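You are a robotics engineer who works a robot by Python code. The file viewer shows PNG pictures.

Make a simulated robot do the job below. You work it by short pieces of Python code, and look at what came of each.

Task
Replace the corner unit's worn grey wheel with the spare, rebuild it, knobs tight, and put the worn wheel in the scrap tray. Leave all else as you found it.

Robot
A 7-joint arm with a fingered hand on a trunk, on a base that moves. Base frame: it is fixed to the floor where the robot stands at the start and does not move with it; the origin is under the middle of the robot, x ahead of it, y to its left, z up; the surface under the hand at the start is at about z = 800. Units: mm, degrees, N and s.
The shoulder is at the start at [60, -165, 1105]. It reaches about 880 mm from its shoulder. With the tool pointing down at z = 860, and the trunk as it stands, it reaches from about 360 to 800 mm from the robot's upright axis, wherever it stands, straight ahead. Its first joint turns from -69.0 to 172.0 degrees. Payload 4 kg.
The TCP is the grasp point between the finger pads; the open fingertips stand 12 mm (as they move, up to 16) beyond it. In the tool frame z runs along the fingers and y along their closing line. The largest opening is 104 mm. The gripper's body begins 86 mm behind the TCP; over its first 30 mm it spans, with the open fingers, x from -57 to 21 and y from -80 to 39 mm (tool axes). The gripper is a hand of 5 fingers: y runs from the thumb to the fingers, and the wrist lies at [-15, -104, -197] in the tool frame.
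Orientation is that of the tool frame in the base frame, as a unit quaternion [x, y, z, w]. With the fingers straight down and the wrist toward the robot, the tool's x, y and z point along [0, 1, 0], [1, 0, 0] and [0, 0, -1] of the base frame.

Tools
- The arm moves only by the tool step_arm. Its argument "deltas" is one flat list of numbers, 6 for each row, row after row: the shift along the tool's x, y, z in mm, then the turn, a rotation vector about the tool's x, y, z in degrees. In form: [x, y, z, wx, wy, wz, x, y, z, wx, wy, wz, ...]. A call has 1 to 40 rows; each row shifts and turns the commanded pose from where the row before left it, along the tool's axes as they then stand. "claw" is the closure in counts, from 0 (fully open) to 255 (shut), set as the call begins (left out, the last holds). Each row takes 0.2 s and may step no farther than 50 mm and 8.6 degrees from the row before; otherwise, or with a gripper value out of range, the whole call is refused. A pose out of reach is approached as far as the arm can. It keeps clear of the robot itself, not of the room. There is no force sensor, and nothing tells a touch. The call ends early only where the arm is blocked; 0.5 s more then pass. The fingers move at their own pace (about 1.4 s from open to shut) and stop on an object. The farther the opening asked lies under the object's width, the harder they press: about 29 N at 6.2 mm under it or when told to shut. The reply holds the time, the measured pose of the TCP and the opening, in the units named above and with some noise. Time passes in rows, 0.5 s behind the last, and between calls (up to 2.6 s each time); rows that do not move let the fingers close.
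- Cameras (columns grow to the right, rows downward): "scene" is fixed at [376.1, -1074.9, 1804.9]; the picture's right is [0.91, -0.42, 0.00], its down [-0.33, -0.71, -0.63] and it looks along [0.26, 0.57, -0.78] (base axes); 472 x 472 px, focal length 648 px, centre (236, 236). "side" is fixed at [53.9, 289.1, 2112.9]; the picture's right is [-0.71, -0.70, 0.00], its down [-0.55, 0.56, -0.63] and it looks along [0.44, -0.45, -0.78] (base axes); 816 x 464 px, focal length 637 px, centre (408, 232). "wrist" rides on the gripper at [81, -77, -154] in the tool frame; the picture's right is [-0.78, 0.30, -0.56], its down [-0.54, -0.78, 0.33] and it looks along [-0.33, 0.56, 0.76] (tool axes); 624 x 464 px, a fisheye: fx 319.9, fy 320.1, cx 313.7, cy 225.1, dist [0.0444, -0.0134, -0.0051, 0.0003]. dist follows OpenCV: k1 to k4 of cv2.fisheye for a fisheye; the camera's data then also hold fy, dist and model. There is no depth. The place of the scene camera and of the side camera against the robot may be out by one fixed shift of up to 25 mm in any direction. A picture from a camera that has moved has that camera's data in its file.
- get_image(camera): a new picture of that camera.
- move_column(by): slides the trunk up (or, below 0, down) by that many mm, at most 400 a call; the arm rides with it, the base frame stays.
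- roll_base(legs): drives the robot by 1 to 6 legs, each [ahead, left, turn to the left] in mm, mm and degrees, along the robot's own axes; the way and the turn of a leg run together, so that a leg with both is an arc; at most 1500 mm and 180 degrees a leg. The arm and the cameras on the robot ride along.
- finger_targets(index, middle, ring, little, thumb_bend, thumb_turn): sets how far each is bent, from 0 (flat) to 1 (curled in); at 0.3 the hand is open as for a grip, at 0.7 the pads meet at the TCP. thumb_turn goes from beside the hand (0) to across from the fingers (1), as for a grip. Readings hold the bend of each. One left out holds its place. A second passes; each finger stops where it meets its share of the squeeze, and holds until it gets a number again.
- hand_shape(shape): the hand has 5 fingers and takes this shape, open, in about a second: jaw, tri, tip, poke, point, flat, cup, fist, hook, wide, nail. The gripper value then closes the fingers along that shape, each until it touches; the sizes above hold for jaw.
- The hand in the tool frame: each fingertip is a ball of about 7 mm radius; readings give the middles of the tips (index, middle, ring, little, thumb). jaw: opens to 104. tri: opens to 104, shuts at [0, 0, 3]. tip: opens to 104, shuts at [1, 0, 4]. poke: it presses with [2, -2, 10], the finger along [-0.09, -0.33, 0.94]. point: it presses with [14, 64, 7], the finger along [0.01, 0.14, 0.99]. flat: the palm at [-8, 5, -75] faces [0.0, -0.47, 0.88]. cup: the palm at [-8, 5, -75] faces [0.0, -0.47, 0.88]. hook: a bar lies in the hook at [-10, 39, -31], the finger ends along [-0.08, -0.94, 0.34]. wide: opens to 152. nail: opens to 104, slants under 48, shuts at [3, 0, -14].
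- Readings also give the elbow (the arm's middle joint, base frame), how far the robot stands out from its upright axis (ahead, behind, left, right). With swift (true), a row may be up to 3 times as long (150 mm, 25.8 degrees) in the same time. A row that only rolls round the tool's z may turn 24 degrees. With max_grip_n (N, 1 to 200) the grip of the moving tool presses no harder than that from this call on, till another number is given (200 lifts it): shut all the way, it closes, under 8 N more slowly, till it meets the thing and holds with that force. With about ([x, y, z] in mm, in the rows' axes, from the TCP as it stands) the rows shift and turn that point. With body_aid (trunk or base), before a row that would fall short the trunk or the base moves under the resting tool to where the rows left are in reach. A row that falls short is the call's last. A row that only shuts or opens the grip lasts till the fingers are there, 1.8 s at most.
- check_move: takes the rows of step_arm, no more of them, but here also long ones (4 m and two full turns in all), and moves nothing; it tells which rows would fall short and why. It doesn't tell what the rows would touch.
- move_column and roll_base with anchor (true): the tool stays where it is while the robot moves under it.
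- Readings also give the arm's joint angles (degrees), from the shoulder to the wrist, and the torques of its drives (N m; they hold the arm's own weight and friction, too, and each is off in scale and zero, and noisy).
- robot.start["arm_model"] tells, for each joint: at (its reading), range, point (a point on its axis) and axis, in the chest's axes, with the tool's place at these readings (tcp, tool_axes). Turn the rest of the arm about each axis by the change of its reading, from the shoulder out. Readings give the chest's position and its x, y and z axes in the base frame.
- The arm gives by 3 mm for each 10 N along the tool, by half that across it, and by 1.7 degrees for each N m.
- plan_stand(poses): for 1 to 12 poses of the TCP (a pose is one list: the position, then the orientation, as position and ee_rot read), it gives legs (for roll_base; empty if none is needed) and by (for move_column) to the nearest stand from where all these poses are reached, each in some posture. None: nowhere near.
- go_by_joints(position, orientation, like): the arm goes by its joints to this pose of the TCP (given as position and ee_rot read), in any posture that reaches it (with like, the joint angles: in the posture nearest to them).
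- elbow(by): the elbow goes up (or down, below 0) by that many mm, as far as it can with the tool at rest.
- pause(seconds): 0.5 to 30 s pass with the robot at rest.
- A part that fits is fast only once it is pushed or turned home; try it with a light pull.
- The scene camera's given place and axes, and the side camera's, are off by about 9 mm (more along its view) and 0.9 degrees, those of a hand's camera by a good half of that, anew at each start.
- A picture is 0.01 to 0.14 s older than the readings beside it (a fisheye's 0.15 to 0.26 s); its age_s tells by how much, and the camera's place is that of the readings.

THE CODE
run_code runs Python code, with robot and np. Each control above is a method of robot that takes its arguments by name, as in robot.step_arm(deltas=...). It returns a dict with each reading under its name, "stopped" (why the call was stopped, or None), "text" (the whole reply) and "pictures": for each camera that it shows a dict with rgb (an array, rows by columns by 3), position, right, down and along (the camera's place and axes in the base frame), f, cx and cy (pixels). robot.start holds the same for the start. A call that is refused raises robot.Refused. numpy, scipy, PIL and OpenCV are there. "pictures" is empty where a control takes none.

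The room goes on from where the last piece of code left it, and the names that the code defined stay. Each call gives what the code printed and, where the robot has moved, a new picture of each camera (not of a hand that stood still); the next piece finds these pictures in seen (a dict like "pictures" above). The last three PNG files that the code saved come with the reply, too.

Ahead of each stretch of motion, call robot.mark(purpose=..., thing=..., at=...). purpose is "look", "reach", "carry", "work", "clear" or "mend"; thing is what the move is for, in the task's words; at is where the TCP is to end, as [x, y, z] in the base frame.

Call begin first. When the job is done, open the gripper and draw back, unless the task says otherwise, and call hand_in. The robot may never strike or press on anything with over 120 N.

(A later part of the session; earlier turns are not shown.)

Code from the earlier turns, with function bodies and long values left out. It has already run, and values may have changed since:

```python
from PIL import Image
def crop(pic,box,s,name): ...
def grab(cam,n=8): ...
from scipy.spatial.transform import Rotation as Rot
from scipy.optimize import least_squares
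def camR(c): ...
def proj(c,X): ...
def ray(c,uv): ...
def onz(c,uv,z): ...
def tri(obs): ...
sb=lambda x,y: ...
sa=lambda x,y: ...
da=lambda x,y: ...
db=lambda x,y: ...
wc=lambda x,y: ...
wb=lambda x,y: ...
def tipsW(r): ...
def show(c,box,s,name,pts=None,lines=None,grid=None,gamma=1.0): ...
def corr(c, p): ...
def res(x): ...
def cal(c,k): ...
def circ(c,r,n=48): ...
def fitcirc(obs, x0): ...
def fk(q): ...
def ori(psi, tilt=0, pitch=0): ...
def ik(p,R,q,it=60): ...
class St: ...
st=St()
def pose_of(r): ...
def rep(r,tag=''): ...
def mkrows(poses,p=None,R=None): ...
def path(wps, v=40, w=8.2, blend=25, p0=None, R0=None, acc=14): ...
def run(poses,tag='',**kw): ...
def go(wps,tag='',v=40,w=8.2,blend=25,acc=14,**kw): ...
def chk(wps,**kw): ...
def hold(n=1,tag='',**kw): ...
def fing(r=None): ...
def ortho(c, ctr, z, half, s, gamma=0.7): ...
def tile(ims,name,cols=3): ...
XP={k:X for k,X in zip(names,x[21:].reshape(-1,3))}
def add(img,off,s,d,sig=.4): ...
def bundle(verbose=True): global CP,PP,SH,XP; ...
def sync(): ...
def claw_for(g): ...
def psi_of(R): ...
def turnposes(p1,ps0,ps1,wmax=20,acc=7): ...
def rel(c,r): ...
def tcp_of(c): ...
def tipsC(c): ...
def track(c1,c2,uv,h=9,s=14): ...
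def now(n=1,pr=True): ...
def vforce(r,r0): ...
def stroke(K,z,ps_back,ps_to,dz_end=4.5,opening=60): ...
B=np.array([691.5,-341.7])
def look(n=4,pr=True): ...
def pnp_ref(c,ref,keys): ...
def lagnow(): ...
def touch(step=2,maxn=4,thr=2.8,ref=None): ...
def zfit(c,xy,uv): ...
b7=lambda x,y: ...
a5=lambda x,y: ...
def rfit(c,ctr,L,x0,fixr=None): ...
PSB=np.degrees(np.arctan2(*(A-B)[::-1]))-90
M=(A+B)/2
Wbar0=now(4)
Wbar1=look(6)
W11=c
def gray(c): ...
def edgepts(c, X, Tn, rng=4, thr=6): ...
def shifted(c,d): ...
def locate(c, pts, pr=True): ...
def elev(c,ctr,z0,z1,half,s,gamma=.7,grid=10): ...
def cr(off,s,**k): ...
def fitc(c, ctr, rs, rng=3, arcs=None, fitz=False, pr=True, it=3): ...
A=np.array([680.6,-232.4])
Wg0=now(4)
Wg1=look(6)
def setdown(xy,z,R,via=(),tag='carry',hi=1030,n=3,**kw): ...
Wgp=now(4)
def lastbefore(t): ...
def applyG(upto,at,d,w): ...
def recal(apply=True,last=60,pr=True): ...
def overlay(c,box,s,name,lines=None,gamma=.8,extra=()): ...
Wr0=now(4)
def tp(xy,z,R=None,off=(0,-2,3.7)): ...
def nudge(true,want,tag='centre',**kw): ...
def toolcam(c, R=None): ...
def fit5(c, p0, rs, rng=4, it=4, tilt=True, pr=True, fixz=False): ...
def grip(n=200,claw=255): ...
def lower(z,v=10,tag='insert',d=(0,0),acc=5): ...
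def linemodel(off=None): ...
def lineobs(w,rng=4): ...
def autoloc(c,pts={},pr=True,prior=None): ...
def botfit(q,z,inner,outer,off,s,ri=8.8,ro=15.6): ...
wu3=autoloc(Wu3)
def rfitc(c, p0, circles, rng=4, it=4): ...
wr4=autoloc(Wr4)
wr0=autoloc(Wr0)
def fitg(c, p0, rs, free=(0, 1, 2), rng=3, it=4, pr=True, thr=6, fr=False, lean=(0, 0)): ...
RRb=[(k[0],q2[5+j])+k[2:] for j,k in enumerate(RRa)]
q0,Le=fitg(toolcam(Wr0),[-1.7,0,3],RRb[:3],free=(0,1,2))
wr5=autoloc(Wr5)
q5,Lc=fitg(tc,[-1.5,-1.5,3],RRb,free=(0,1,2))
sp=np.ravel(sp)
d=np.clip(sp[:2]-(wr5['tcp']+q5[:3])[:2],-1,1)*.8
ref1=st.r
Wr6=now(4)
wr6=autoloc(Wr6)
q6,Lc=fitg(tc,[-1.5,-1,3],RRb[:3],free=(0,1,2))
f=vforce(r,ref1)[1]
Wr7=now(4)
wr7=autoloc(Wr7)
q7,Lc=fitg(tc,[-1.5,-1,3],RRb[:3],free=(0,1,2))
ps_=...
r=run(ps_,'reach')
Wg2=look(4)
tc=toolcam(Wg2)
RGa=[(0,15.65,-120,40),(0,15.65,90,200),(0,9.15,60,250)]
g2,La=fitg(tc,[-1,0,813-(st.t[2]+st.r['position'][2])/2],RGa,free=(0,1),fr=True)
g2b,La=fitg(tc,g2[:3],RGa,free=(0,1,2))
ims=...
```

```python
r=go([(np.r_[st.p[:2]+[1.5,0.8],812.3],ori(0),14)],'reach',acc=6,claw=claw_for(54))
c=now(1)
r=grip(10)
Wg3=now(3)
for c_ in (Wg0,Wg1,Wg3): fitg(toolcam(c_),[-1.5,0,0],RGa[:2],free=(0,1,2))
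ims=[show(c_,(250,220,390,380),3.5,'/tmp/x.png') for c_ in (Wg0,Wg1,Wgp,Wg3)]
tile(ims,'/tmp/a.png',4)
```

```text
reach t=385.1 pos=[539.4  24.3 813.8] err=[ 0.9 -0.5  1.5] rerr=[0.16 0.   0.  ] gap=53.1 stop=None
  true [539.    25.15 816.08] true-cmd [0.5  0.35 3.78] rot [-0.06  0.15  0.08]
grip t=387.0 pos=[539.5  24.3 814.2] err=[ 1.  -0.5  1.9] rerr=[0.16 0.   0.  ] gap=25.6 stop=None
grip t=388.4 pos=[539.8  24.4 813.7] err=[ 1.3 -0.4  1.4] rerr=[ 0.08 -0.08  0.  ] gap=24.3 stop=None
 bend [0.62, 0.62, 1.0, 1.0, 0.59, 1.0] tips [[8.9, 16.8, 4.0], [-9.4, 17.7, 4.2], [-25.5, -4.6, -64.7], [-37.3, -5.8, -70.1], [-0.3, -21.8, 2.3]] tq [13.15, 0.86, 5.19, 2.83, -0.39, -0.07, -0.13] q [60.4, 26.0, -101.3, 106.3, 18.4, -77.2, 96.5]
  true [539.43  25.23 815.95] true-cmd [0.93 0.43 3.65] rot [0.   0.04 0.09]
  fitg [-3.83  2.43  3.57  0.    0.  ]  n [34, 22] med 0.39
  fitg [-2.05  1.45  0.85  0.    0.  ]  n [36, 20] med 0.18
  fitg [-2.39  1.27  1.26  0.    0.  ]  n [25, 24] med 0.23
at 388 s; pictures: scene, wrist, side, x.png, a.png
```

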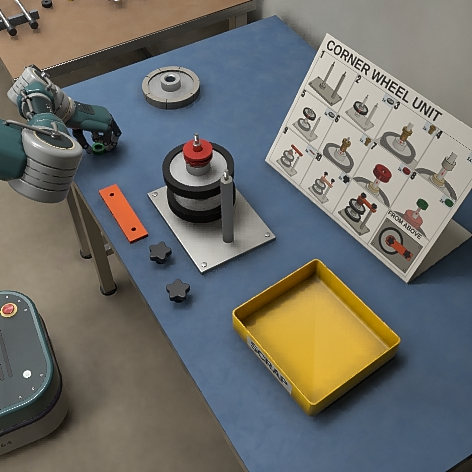

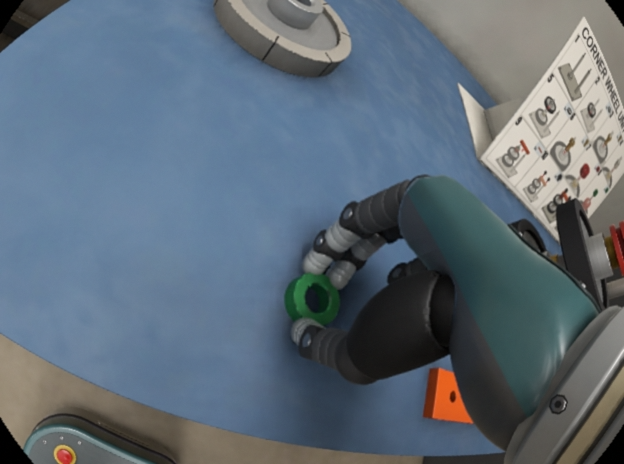

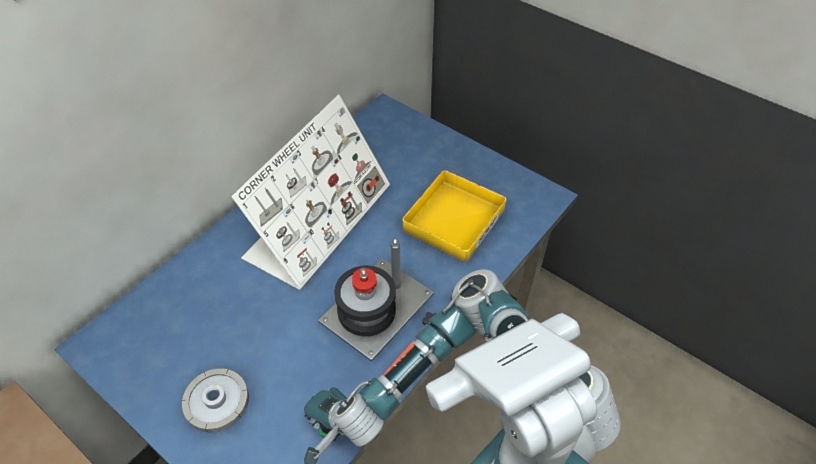

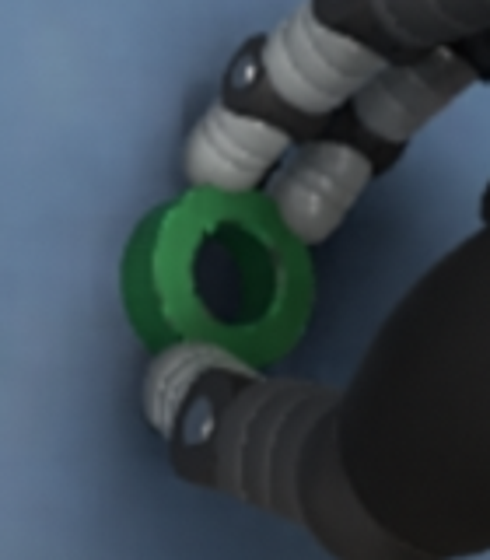

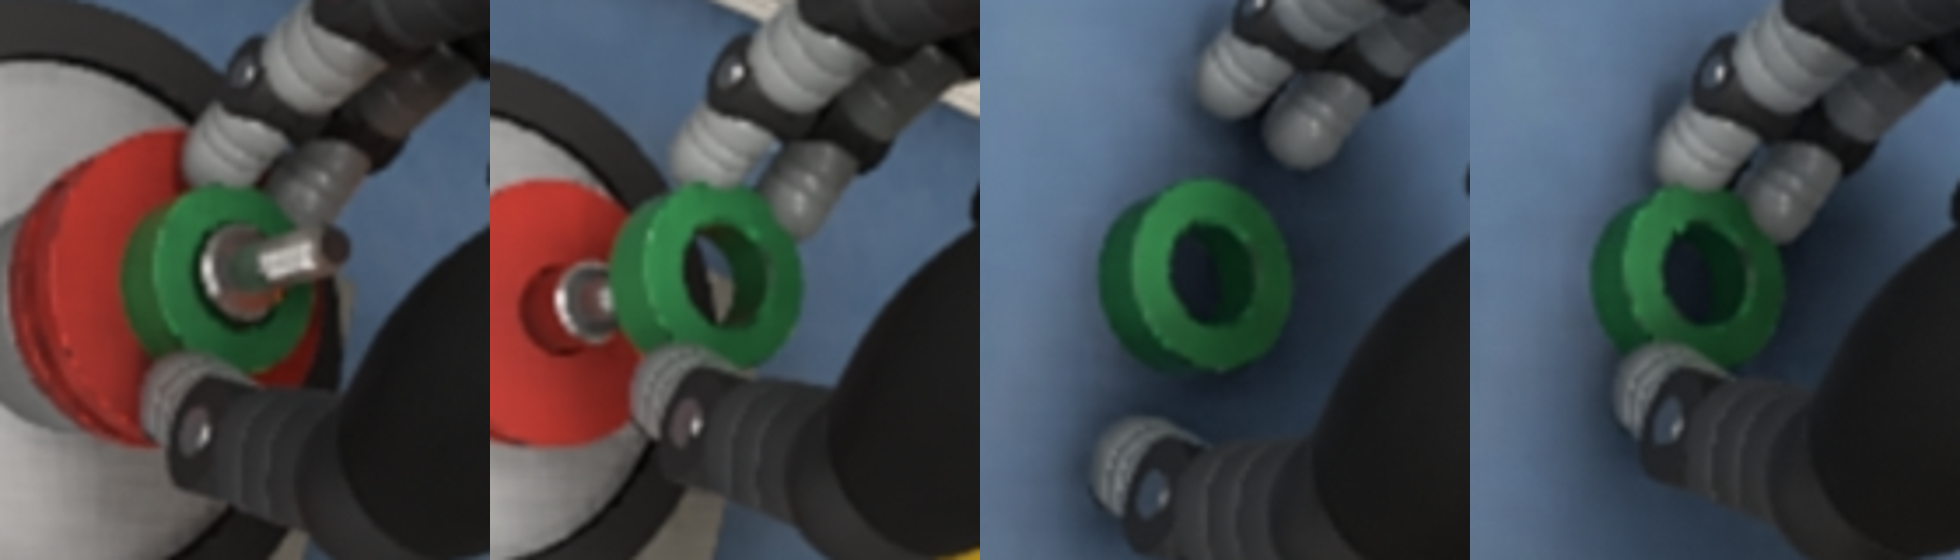

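```python
wg0=autoloc(Wg0)
robot.mark(purpose='carry',thing='green spacer',at=[681.5,-232.5,979])
r=go([(np.r_[st.p[:2],890],ori(0),30),(np.array([612,-108,1030]),ori(0)),(np.array([681.8,-232.6,1038]),ori(0)),(np.array([681.8,-232.6,1021]),ori(0),12)],'carry',blend=22)
fing()
Wg4=look(4); wg4=autoloc(Wg4); tc=toolcam(Wg4)
g4,L=fitg(tc,[-1.2,0,-1],RGa,free=(0,1))
print('green at',wg4['tcp']+g4[:3])
sh,L2=fitg(wg4,[*A,982],[(0,7.75,60,240)],free=(0,1))
show(wg4,(250,220,390,380),6,'/tmp/a.png',lines=[l+wg4['tcp'] for l in L]+L2)
```

```text
autoloc shift [0.14 0.11 0.42] tcp [ 681.11 -231.94  980.51] sd [0.1  0.09 0.26] [(0, 36), (1, 5), (2, 9), (3, 33), (4, 15)] med 0.08
carry t=392.3 pos=[ 684.1 -232.4 1021.3] err=[2.3 0.2 0.3] rerr=[0.16 0.   0.  ] gap=23.2 stop=None
 bend [0.62, 0.61, 1.0, 1.0, 0.59, 1.0] tips [[8.9, 16.8, 4.0], [-9.4, 17.7, 4.2], [-24.5, -4.6, -66.1], [-37.3, -5.8, -70.1], [-0.5, -21.5, 2.4]] tq [14.99, 1.55, 8.05, 1.13, -0.42, 0.47, -0.09] q [81.4, 58.2, -85.1, 100.2, 57.9, -62.0, 49.1]
  look read-cmd [2.3 0.2 0.3] cam-cmd [1.55 0.   2.22] rot [-0.    0.06  0.08]
  autoloc shift [-1.11  0.92 -0.26] tcp [ 682.23 -231.68 1022.96] sd [0.11 0.11 0.33] [(0, 36), (1, 5), (2, 7), (3, 36), (4, 21)] med 0.1
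  fitg [-1.03  0.34 -1.    0.    0.  ]  n [25, 22, 42] med 0.46
green at [ 681.2  -231.34 1021.96]
  fitg [ 678.84 -230.83  982.      0.      0.  ]  n [45] med 0.25
at 393 s; pictures: scene, wrist, side, a.png
```

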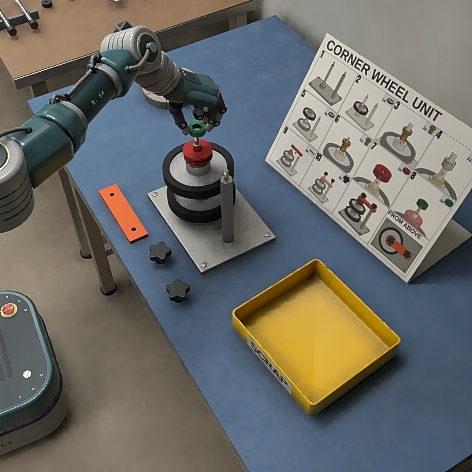

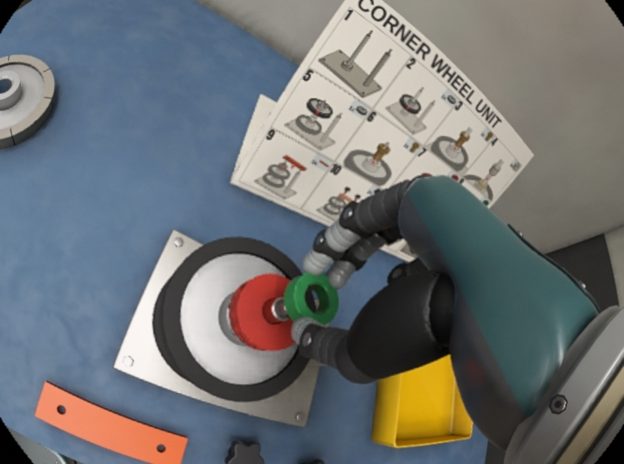

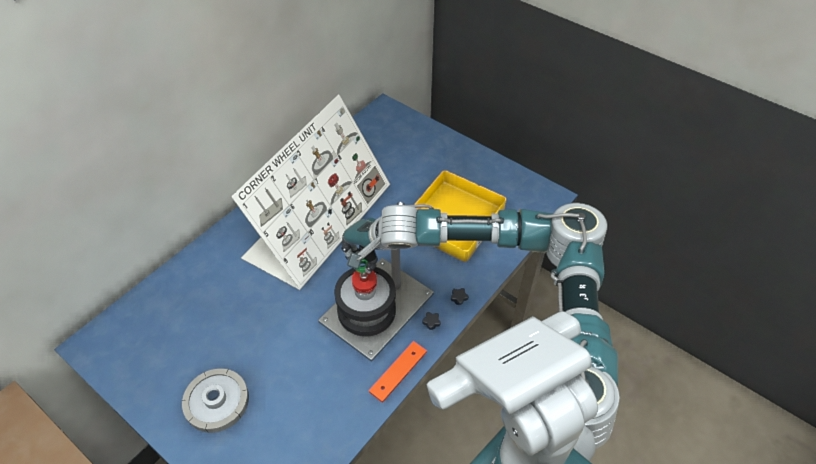

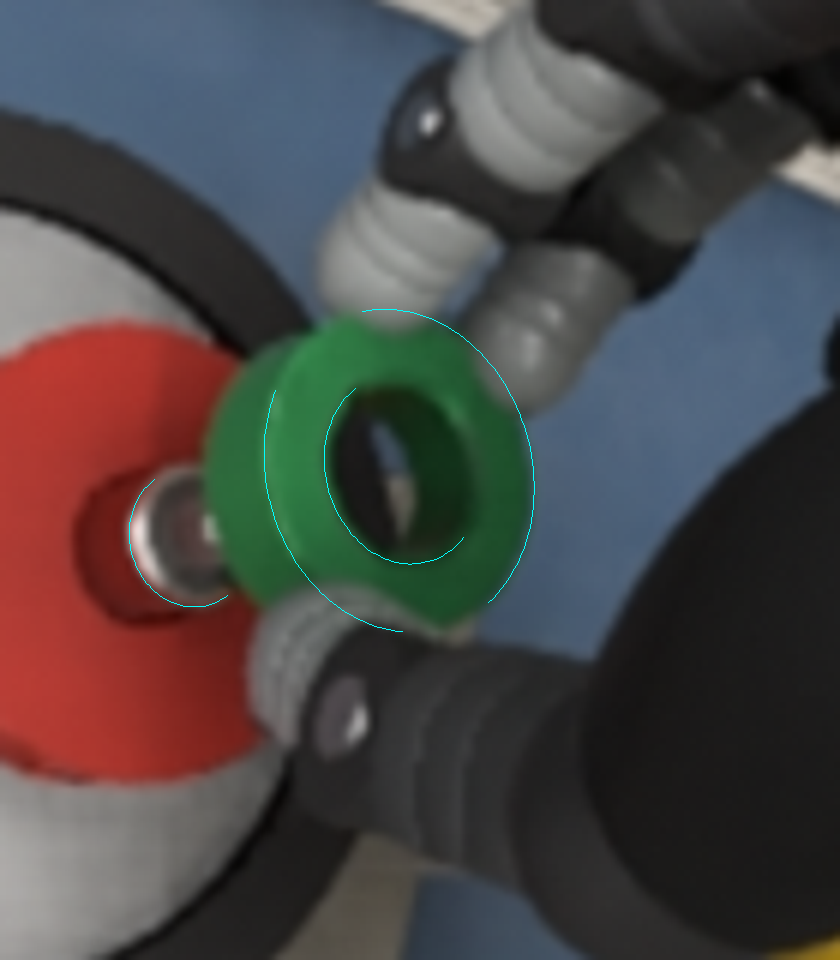

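```python
ref0=st.r
lower(997.5,v=10,d=(-0.9,-0.2))
Wg5=look(4); wg5=autoloc(Wg5); tc=toolcam(Wg5)
g5,L=fitg(tc,[-1.2,0,-1],RGa[:2],free=(0,1))
G=wg5['tcp']+g5[:3]; print('green at',G,'force',vforce(st.r,ref0)[1])
show(wg5,(270,250,360,350),9,'/tmp/a.png',lines=[circ(G,9),circ([*G[:2],1003.5],4)])
```

```text
insert t=394.0 pos=[ 680.9 -232.1  997.7] err=[0.  0.7 0.2] rerr=[ 0.16  0.   -0.  ] gap=23.4 stop=None
   f [-0.52 -0.54  0.41]
  look read-cmd [0.2 0.6 0.7] cam-cmd [-0.35  1.06  1.94] rot [0.05 0.15 0.1 ]
  autoloc shift [-0.2  -0.29 -0.09] tcp [ 680.35 -232.03  999.35] sd [0.1  0.1  0.26] [(0, 36), (1, 5), (2, 18), (3, 36), (4, 18)] med 0.11
  fitg [-1.52  0.91 -1.    0.    0.  ]  n [26, 24] med 0.52
green at [ 678.84 -231.13  998.35] force [-0.98 -0.49  1.15]
at 394 s; pictures: scene, wrist, side, a.png
```

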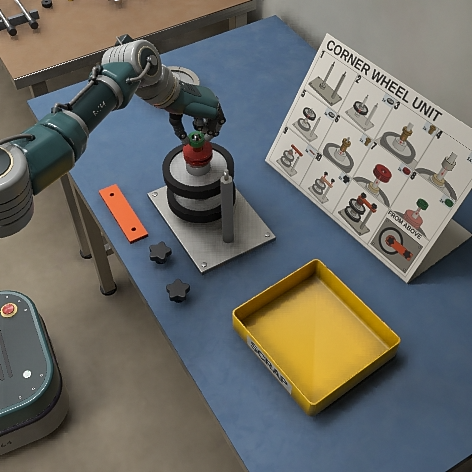

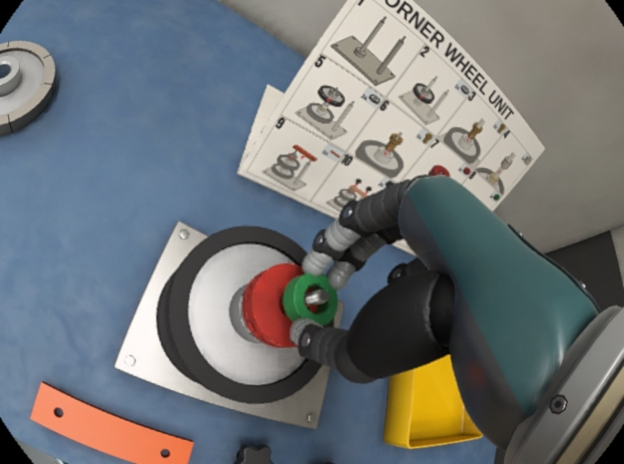

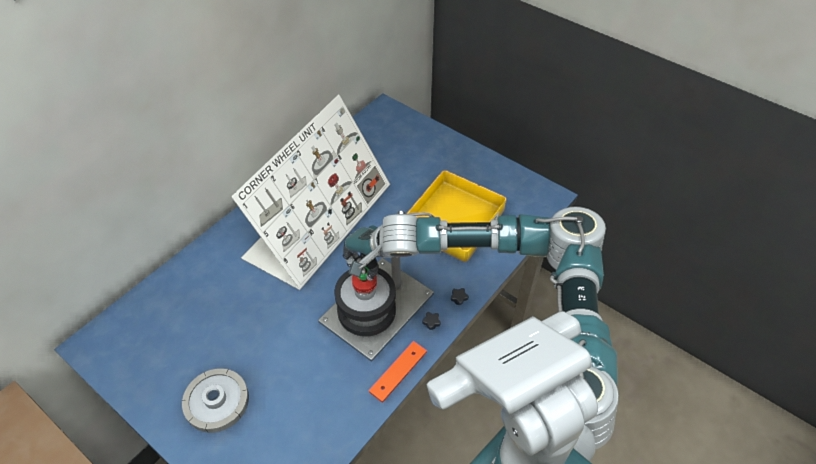

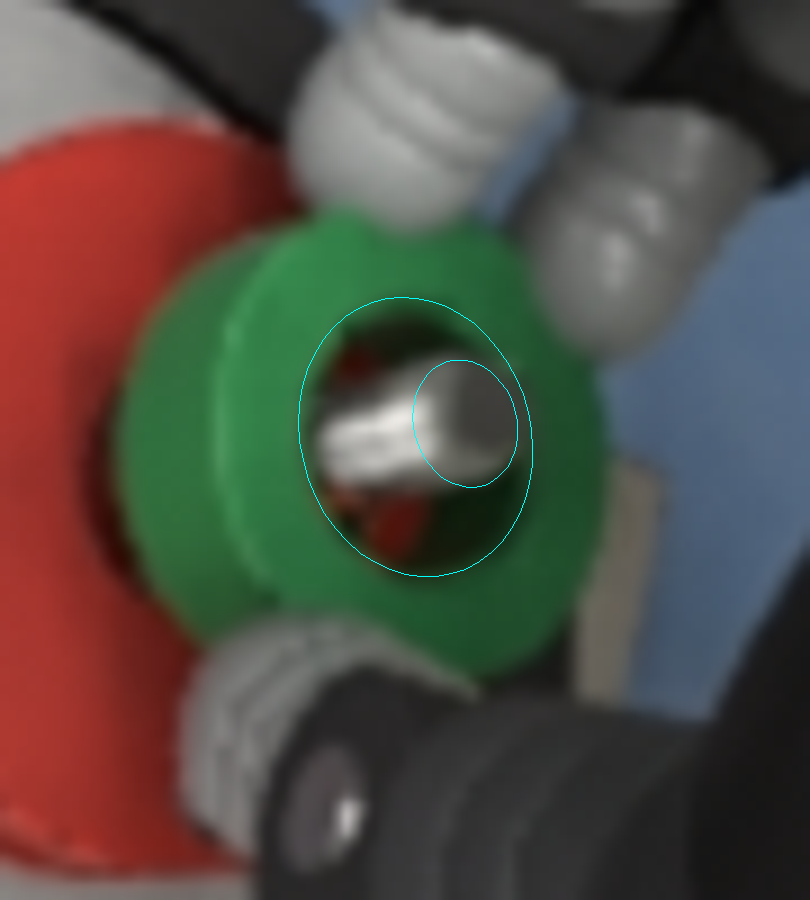

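```python
ref1=st.r
r=go([(np.r_[st.p[:2]+[1.1,-.1],995],st.R,3),(np.r_[st.p[:2]+[1.1,-.1],987],st.R,3)],'insert',acc=5,blend=2); f=vforce(r,ref1)[1]; print('  f',f)
Wg6=now(2); g6,L=fitg(toolcam(Wg6),[-1.2,0,-1],RGa[:2],free=(0,1))
if f[2]>-3 and np.linalg.norm(g6[:2]-g5[:2])<1.6:
    r=go([(np.r_[st.p[:2],978],st.R,4)],'insert',acc=5); f=vforce(r,ref1)[1]; print('  f',f)
Wg7=now(4); wg7=autoloc(Wg7)
ims=[show(c_,(250,220,390,380),4,'/tmp/x.png') for c_ in (Wg0,Wg6,Wg7)]
tile(ims,'/tmp/a.png',3)
```

```text
insert t=395.6 pos=[ 683.3 -233.7  988. ] err=[ 1.3 -0.8  1. ] rerr=[ 0.16  0.   -0.  ] gap=23.0 stop=None
  f [ 1.74 -1.15 -2.06]
  true [ 682.14 -232.75  988.89] true-cmd [0.14 0.15 1.89] rot [-0.    0.01  0.19]
  fitg [-2.14  0.47 -1.    0.    0.  ]  n [26, 18] med 0.37
insert t=396.7 pos=[ 682.6 -234.1  979.5] err=[ 0.6 -1.2  1.5] rerr=[ 0.08 -0.08 -0.  ] gap=22.8 stop=None
  f [ 1.76 -2.04 -3.24]
  true [ 681.8  -233.67  981.79] true-cmd [-0.2  -0.77  3.79] rot [0.02 0.06 0.05]
  autoloc shift [-0.33  1.39 -0.58] tcp [ 681.48 -232.28  981.2 ] sd [0.1  0.1  0.28] [(0, 36), (1, 5), (2, 10), (3, 36), (4, 15)] med 0.1
at 397 s; pictures: scene, wrist, side, x.png, a.png
```

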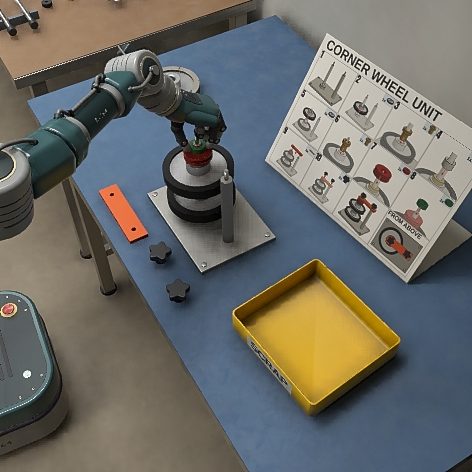

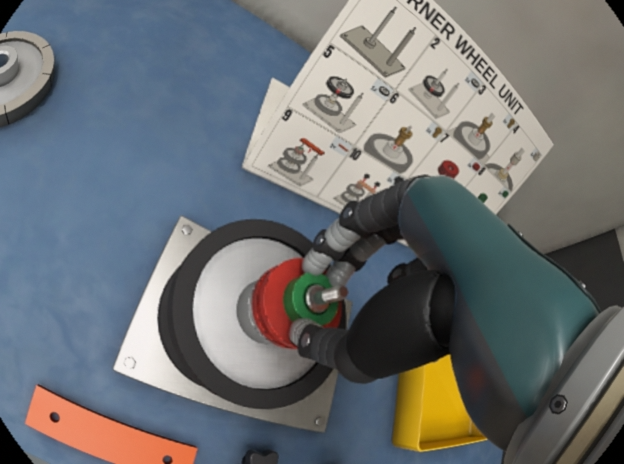

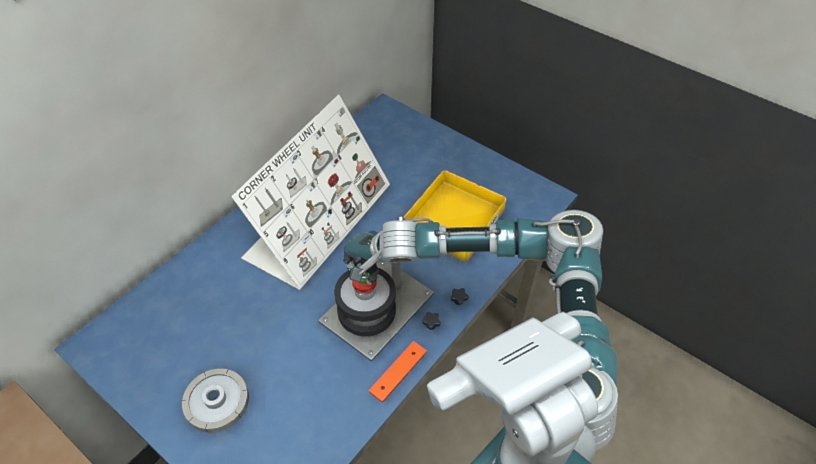

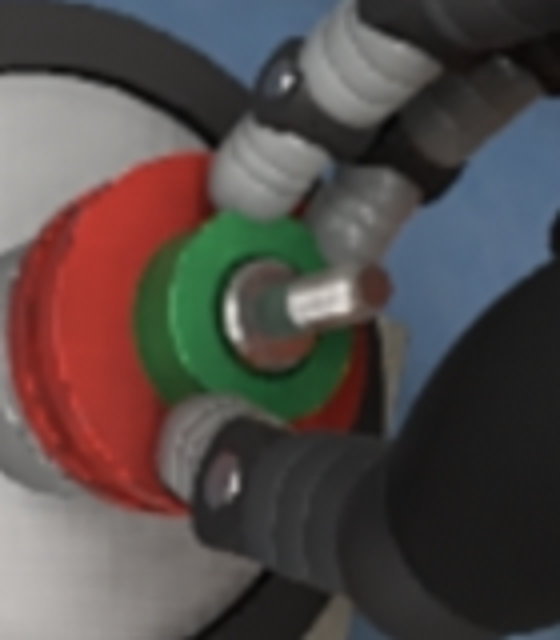

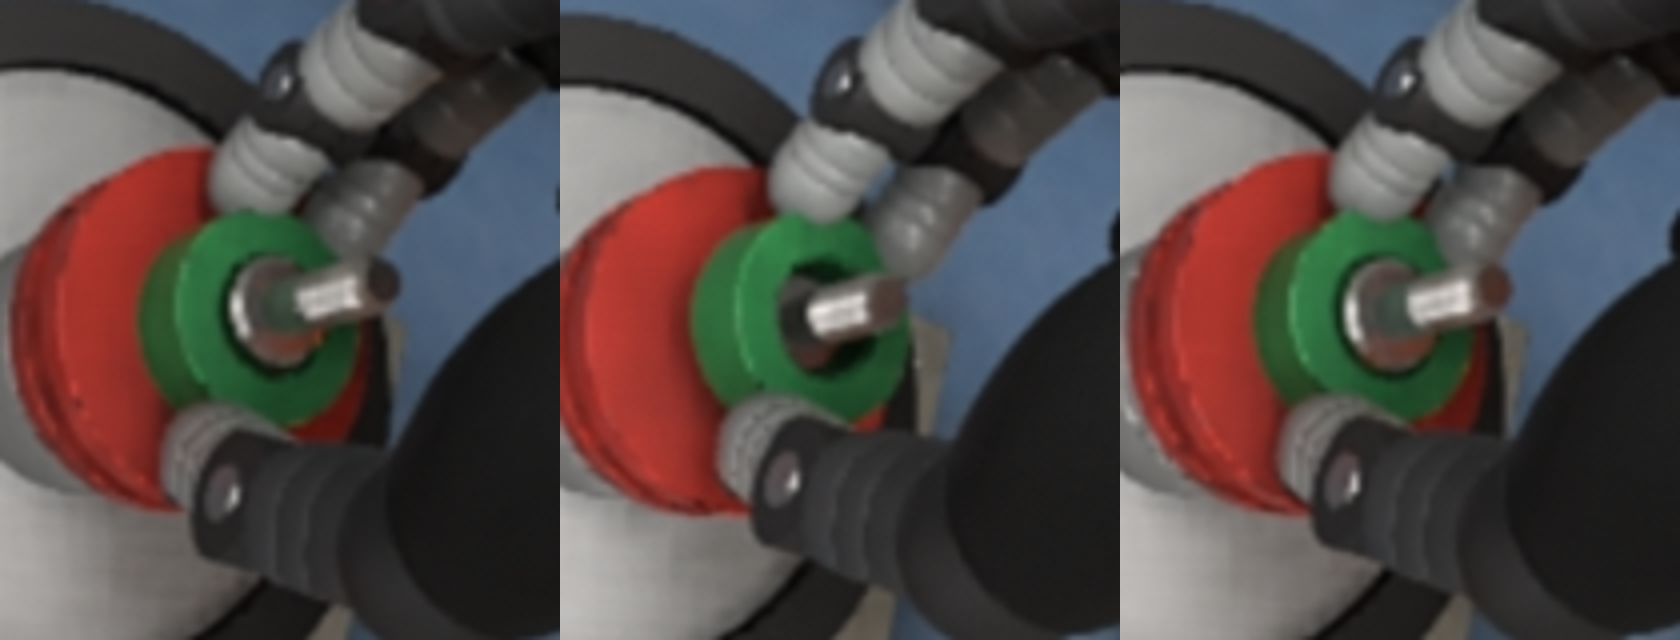

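```python
def holes(c,guess,z,r=5):
    out=[];Ls=[]
    for g in guess:
        p,L=fitg(c,[*g,z],[(0,r,0,356)],free=(0,1),pr=False,rng=3,fr=True); out.append(np.r_[p[:2],p[5]]);Ls+=L
    return np.array(out),Ls
u=np.array([np.sin(np.radians(PSB)),-np.cos(np.radians(PSB))]); C=np.array([526.5,-180.5])
for c_ in (wg4,wr4,wu3,wr5):
    H,Ls=holes(c_,[C-55*u,C+55*u],810); d=H[1,:2]-H[0,:2]
    print(H.ravel(),'mid',H[:,:2].mean(0),'len',np.linalg.norm(d),'psi',np.degrees(np.arctan2(d[0],-d[1])))
show(wr5,(20,370,210,464),6,'/tmp/a.png',lines=Ls)
for n_,c_ in [('Wbar0',Wbar0),('Wbar1',Wbar1),('W11',W11)]:
    p_,R_=tcp_of(c_); print(n_,p_,psi_of(R_), c_.get('r',{}).get('finger_gap'), c_.get('r',{}).get('fingertips'))
Image.fromarray(np.hstack([Wbar0['rgb'],Wbar1['rgb'],W11['rgb']])).save('/tmp/b.png')
print(A,B,M,np.linalg.norm(A-B), XP)
```

```text
[ 519.76 -127.87    4.54  530.03 -237.21    4.47] mid [ 524.89 -182.54] len 109.81682397119238 psi 5.364144275095587
[ 519.58 -127.91    4.56  529.92 -237.32    4.52] mid [ 524.75 -182.62] len 109.89991809110101 psi 5.399799075575878
[ 519.74 -128.04    4.55  530.07 -237.29    4.44] mid [ 524.91 -182.66] len 109.73420610405226 psi 5.401934313398286
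[ 519.76 -127.8     4.57  530.03 -237.2     4.48] mid [ 524.89 -182.5 ] len 109.88260276635965 psi 5.36214858361247
Wbar0 [ 686.69 -286.96  993.6 ] 5.693520499580755 33.5 [[9.1, 23.5, 3.9], [-9.4, 22.5, 3.8], [-24.6, -7.3, -60.6], [-35.7, -7.7, -67.3], [1.9, -26.6, 3.2]]
Wbar1 [ 687.43 -285.19 1021.53] 5.6295018915969885 33.0 [[9.1, 23.5, 3.9], [-9.4, 22.5, 3.8], [-24.5, -5.3, -64.6], [-36.9, -5.6, -70.8], [0.1, -26.4, 3.3]]
W11 [ 526.09 -180.84  813.44] 5.619547636214682 56.3 [[9.3, 35.1, 4.1], [-9.1, 35.1, 3.9], [-24.8, -6.3, -56.3], [-35.5, -7.2, -61.7], [-0.1, -36.3, 3.1]]
[ 680.6 -232.4] [ 691.5 -341.7] [ 686.25 -287.  ] 109.84215948350614 {'bBL': array([ 859.04, -168.31,  806.49]), 'bBR': array([ 953.44, -577.28,  807.03]), 'bTL': array([1004.08, -134.05, 1065.66]), 'bTR': array([1099.42, -542.  , 1065.93]), 'barFL': array([ 697.37, -206.  ,  990.87]), 'barFR': array([ 713.21, -364.79,  990.69]), 'barNL': array([ 658.35, -208.88,  990.81]), 'barNR': array([ 674.04, -368.31,  990.69]), 'bfoot': array([1042.87, -126.1 ,  805.95]), 'cFL': array([ 754.51, -140.87,  813.22]), 'cFR': array([ 778.7 , -376.69,  813.17]), 'cNL': array([ 588.42, -157.83,  813.06]), 'cNR': array([ 612.59, -393.69,  813.  ]), 'kA': array([ 681.35, -232.7 , 1018.48]), 'kB': array([ 691.64, -341.49, 1019.75]), 'sFL': array([ 744.3 , -153.73,  814.71]), 'sFR': array([ 765.8 , -365.73,  814.8 ]), 'sNL': array([ 601.32, -168.11,  814.85]), 'sNR': array([ 623.45, -380.64,  814.85]), 'spare': array([765.09, -11.36, 841.47]), 'tab': array([ 552.72, -917.31,  805.69]), 'studA': array([ 681. , -232.3, 1003.5]), 'studB': array([ 691.5, -341.7, 1003.5])}
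at 397 s; pictures: a.png, b.png
```

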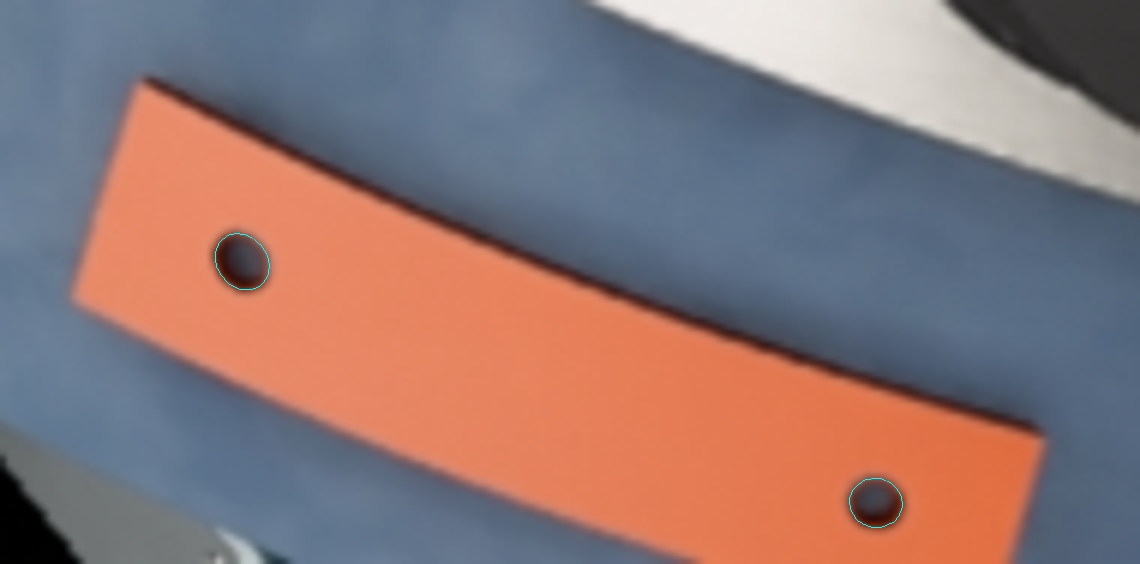

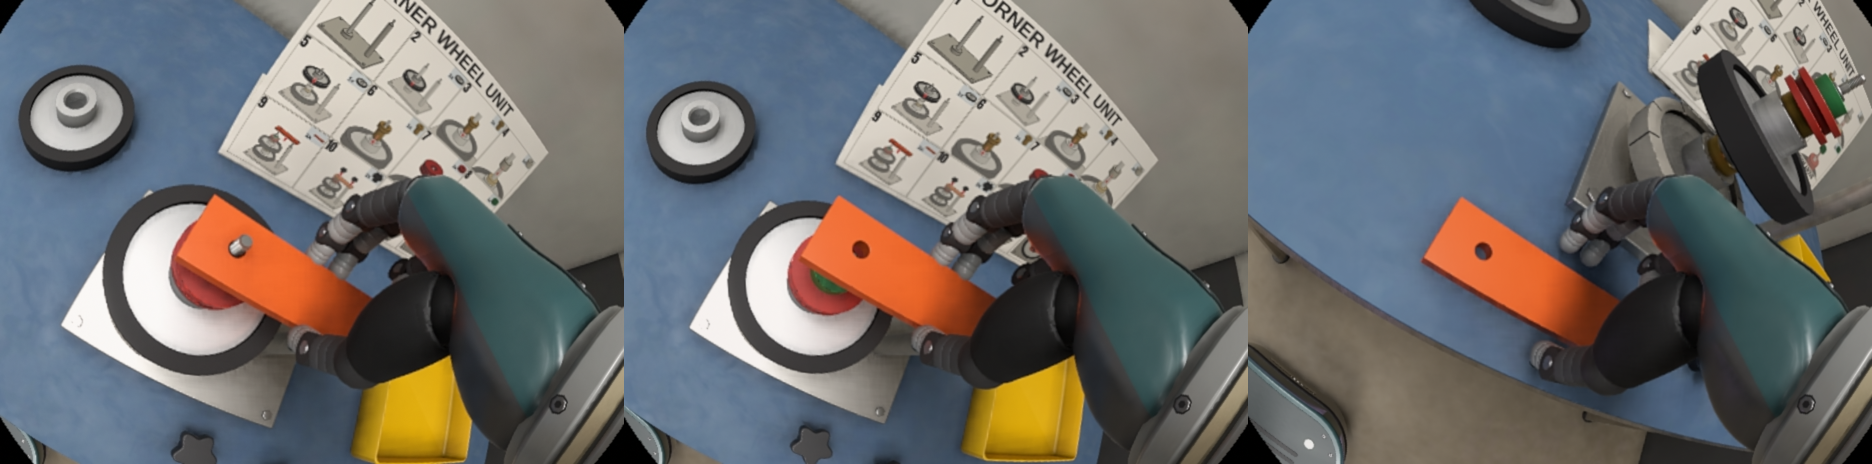

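```python
robot.mark(purpose='clear',thing='green spacer',at=[681,-232,1030])
r=run([(st.p+[0,0,.5],st.R),(st.p+[0,0,1.5],st.R)],'open',claw=claw_for(58)); fing()
robot.mark(purpose='reach',thing='orange bar',at=[525.8,-182.5,813])
r=go([(np.r_[st.p[:2],1042],ori(0),30),(np.array([590,-203,1030]),ori(3)),(np.array([525.8,-182.5,945]),ori(5.3)),(np.array([525.8,-182.5,840]),ori(5.3),28)],'reach',blend=22)
Wc2=look(4); wc2=autoloc(Wc2); tc=toolcam(Wc2)
def barfit(c,p0,free=(0,1,3),rng=3,it=4,pr=True,edges='NFEH',W2=19.7,Lh=79.9,s0=-5):
    # p: centre x,y, top z, psi, pitch (A end up +), roll (far side up +); long axis s toward hole A (+y at psi 0), w toward +x
    p=np.r_[p0,np.zeros(6-len(p0))].astype(float); idx=list(free)
    def mk(q,L): return (Rot.from_euler('z',q[3],degrees=True)*Rot.from_euler('x',q[4],degrees=True)*Rot.from_euler('y',-q[5],degrees=True)).apply(L)
    def pts(q,L): return mk(q,L)+q[:3]
    Md=[]
    s=np.linspace(s0,Lh-3,40); t=np.radians(np.linspace(0,356,40)); w=np.linspace(-W2+3,W2-3,16)
    if 'N' in edges: sN=np.linspace(max(s0,16),Lh-3,36); Md.append((np.c_[0*sN-W2,sN,0*sN],np.tile([0,1.,0],(len(sN),1))))
    if 'F' in edges: sF=np.linspace(max(s0,22),Lh-3,36); Md.append((np.c_[0*sF+W2,sF,0*sF],np.tile([0,1.,0],(len(sF),1))))
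    if 'G' in edges: sF=np.linspace(-22,2,14); Md.append((np.c_[0*sF+W2,sF,0*sF],np.tile([0,1.,0],(len(sF),1))))
    if 'E' in edges: Md.append((np.c_[w,0*w+Lh,0*w],np.tile([1.,0,0],(len(w),1))))
    if 'H' in edges: Md.append((np.c_[4.55*np.cos(t),55+4.55*np.sin(t),0*t],np.c_[-np.sin(t),np.cos(t),0*t]))
    for k in range(it):
        E=[]
        for L,T in Md:
            uv,n,ok=edgepts(c,pts(p,L),mk(p,T),rng if k<2 else 1.5); E.append((L[ok],uv[ok],n[ok]))
        L=np.vstack([e[0] for e in E]);uv=np.vstack([e[1] for e in E]);n=np.vstack([e[2] for e in E])
        def f(v):
            q=p.copy(); q[idx]=v; return ((proj(c,pts(q,L))-uv)*n).sum(1)
        s_=least_squares(f,p[idx],loss='soft_l1',f_scale=.3); p[idx]=s_.x
    hA,hB=pts(p,np.array([[0,55,0],[0,-55,0.]]))
    if pr:
        o=np.cumsum([0]+[len(e[0]) for e in E]); print('  bar',p,'A',hA,'B',hB,[(len(e[0]),np.median(s_.fun[o[i]:o[i+1]]).round(2)) for i,e in enumerate(E) if len(e[0])],'med',np.median(np.abs(s_.fun)).round(2))
    return p,hA,hB,[pts(p,L) for L,T in Md]
zt=(st.t[2]+st.r['position'][2])/2
b2,hA,hB,L=barfit(tc,[-1,0,810-zt,5.4])
show(tc,(140,180,400,400),4,'/tmp/a.png',lines=L)
```

```text
open t=398.7 pos=[ 682.6 -233.6  980.3] err=[ 0.6 -0.7  0.8] rerr=[ 0.16  0.   -0.  ] gap=58.1 stop=None
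 bend [0.48, 0.48, 0.95, 0.96, 0.47, 1.0] tips [[9.6, 34.9, 3.9], [-9.7, 36.5, 3.7], [-24.7, -7.1, -54.5], [-35.8, -7.9, -61.8], [0.2, -37.0, 2.8]] tq [15.12, 2.52, 7.92, 1.25, -0.42, 0.45, -0.13] q [76.8, 57.6, -86.0, 99.0, 53.7, -58.0, 51.1]
reach t=401.8 pos=[ 525.4 -182.4  842.7] err=[-0.4  0.1  2.7] rerr=[ 0.08 -0.08 -0.03] gap=58.1 stop=None
  look read-cmd [-0.1  0.3  2.9] cam-cmd [-1.48  0.1   4.11] rot [-0.13 -0.1  -0.08]
  autoloc shift [ 0.12 -0.07 -0.07] tcp [ 524.43 -182.47  844.03] sd [1.3  1.5  0.79] [(1, 5), (2, 0), (4, 1)] med 0.17
  bar [  0.08   0.04 -33.5    5.38   0.     0.  ] A [ -5.08  54.8  -33.5 ] B [  5.24 -54.72 -33.5 ] [(36, np.float64(0.38)), (36, np.float64(-0.69)), (16, np.float64(0.08)), (40, np.float64(-0.21))] med 0.35
at 402 s; pictures: scene, wrist, side, a.png
```

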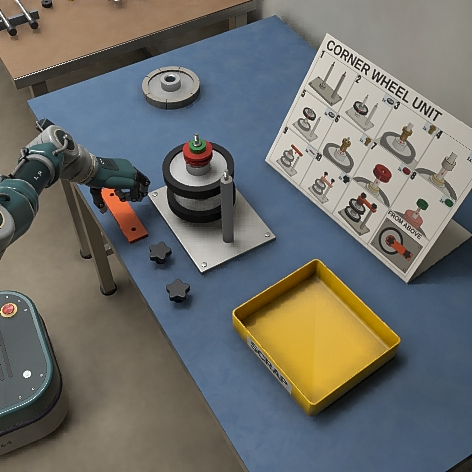

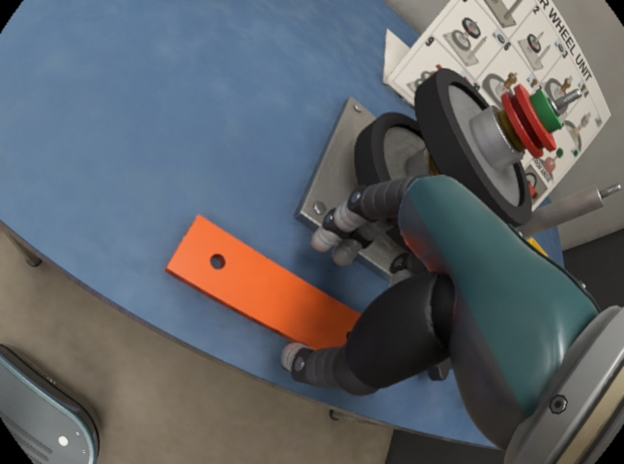

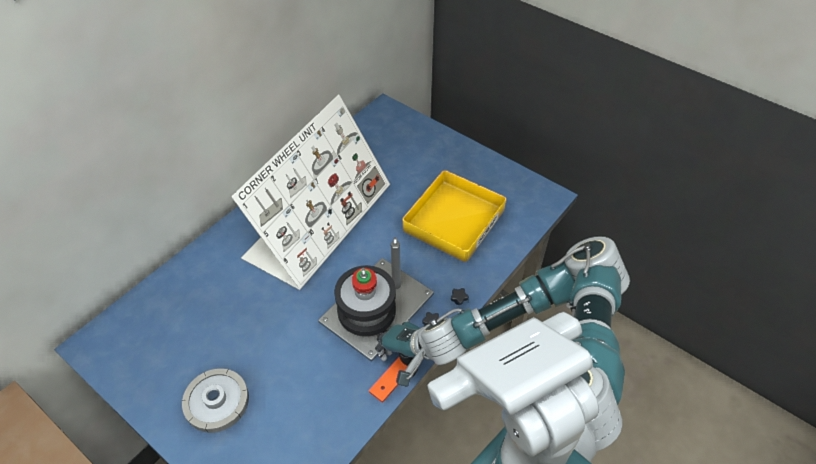

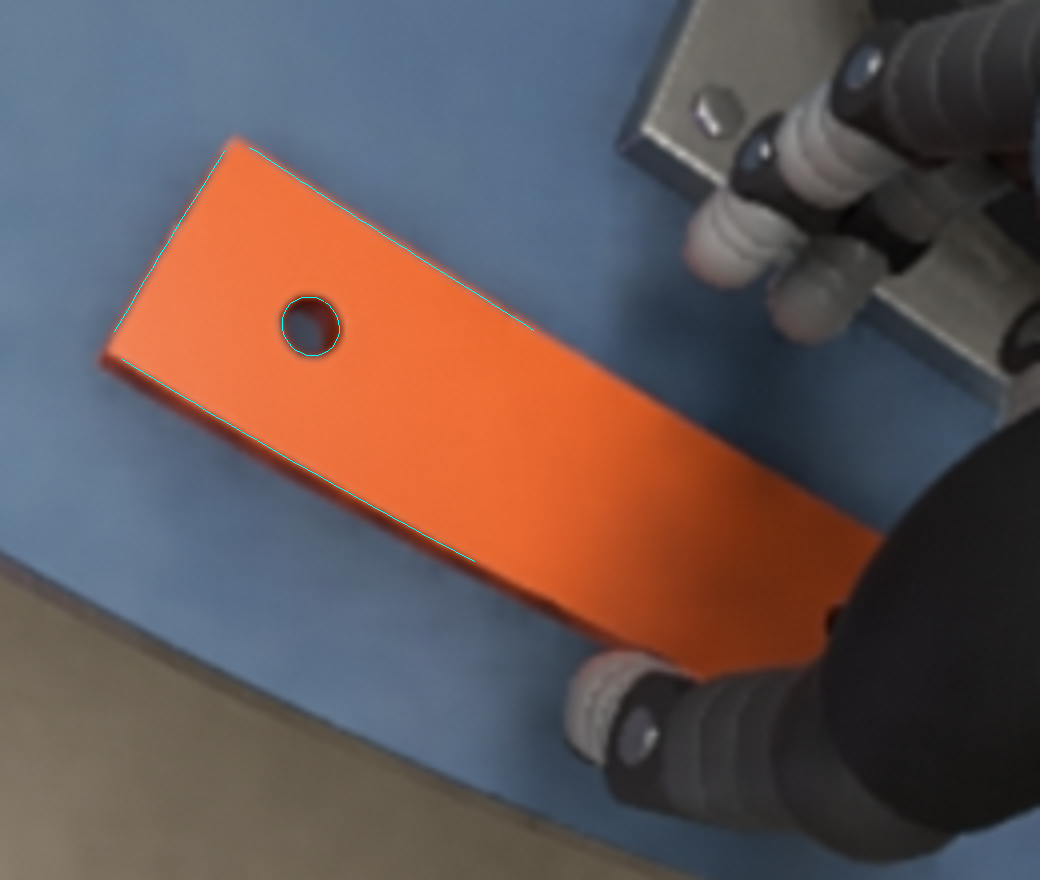

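```python
ref=st.r
r=go([(np.r_[st.p[:2]+[0.9,0],811.3],ori(5.35),14)],'reach',acc=6); print(vforce(r,ref)[1])
c=now(2)
b_,_,_,_=barfit(toolcam(c),[-1,0,-3,5.4],free=(0,1,2,3),W2=20)
b_,_,_,_=barfit(toolcam(W11),[-1,0,-3,5.4],free=(0,1,2,3),W2=20)
b_,_,_,_=barfit(toolcam(Wbar0),[-1,0,-3,5.4],free=(0,1,2,3),W2=20,edges='NFE')
ims=[show(c_,(160,180,400,400),3,'/tmp/x.png') for c_ in (W11,c)]
tile(ims,'/tmp/a.png',2)
```

```text
reach t=403.4 pos=[ 527.5 -181.6  812.7] err=[0.8 0.9 1.4] rerr=[ 0.08 -0.08 -0.08] gap=58.1 stop=None
[ 0.12  0.25 -0.  ]
  true [ 527.83 -182.14  815.09] true-cmd [1.13 0.36 3.79] rot [ 0.01 -0.   -0.08]
  bar [-1.43  0.24 -6.85  5.62  0.    0.  ] A [-6.82 54.98 -6.85] B [  3.95 -54.49  -6.85] [(36, np.float64(-0.05)), (36, np.float64(0.02)), (16, np.float64(0.08)), (40, np.float64(-0.2))] med 0.08
  bar [-2.06 -0.77 -2.32  5.56  0.    0.  ] A [-7.39 53.97 -2.32] B [  3.26 -55.51  -2.32] [(36, np.float64(-0.06)), (36, np.float64(0.02)), (16, np.float64(0.1)), (40, np.float64(-0.23))] med 0.08
  bar [-0.96 -0.53 -0.9   5.82  0.    0.  ] A [-6.54 54.18 -0.9 ] B [  4.62 -55.25  -0.9 ] [(36, np.float64(-0.0)), (36, np.float64(-0.01)), (15, np.float64(-0.03))] med 0.05
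at 403 s; pictures: scene, wrist, side, x.png, a.png
```

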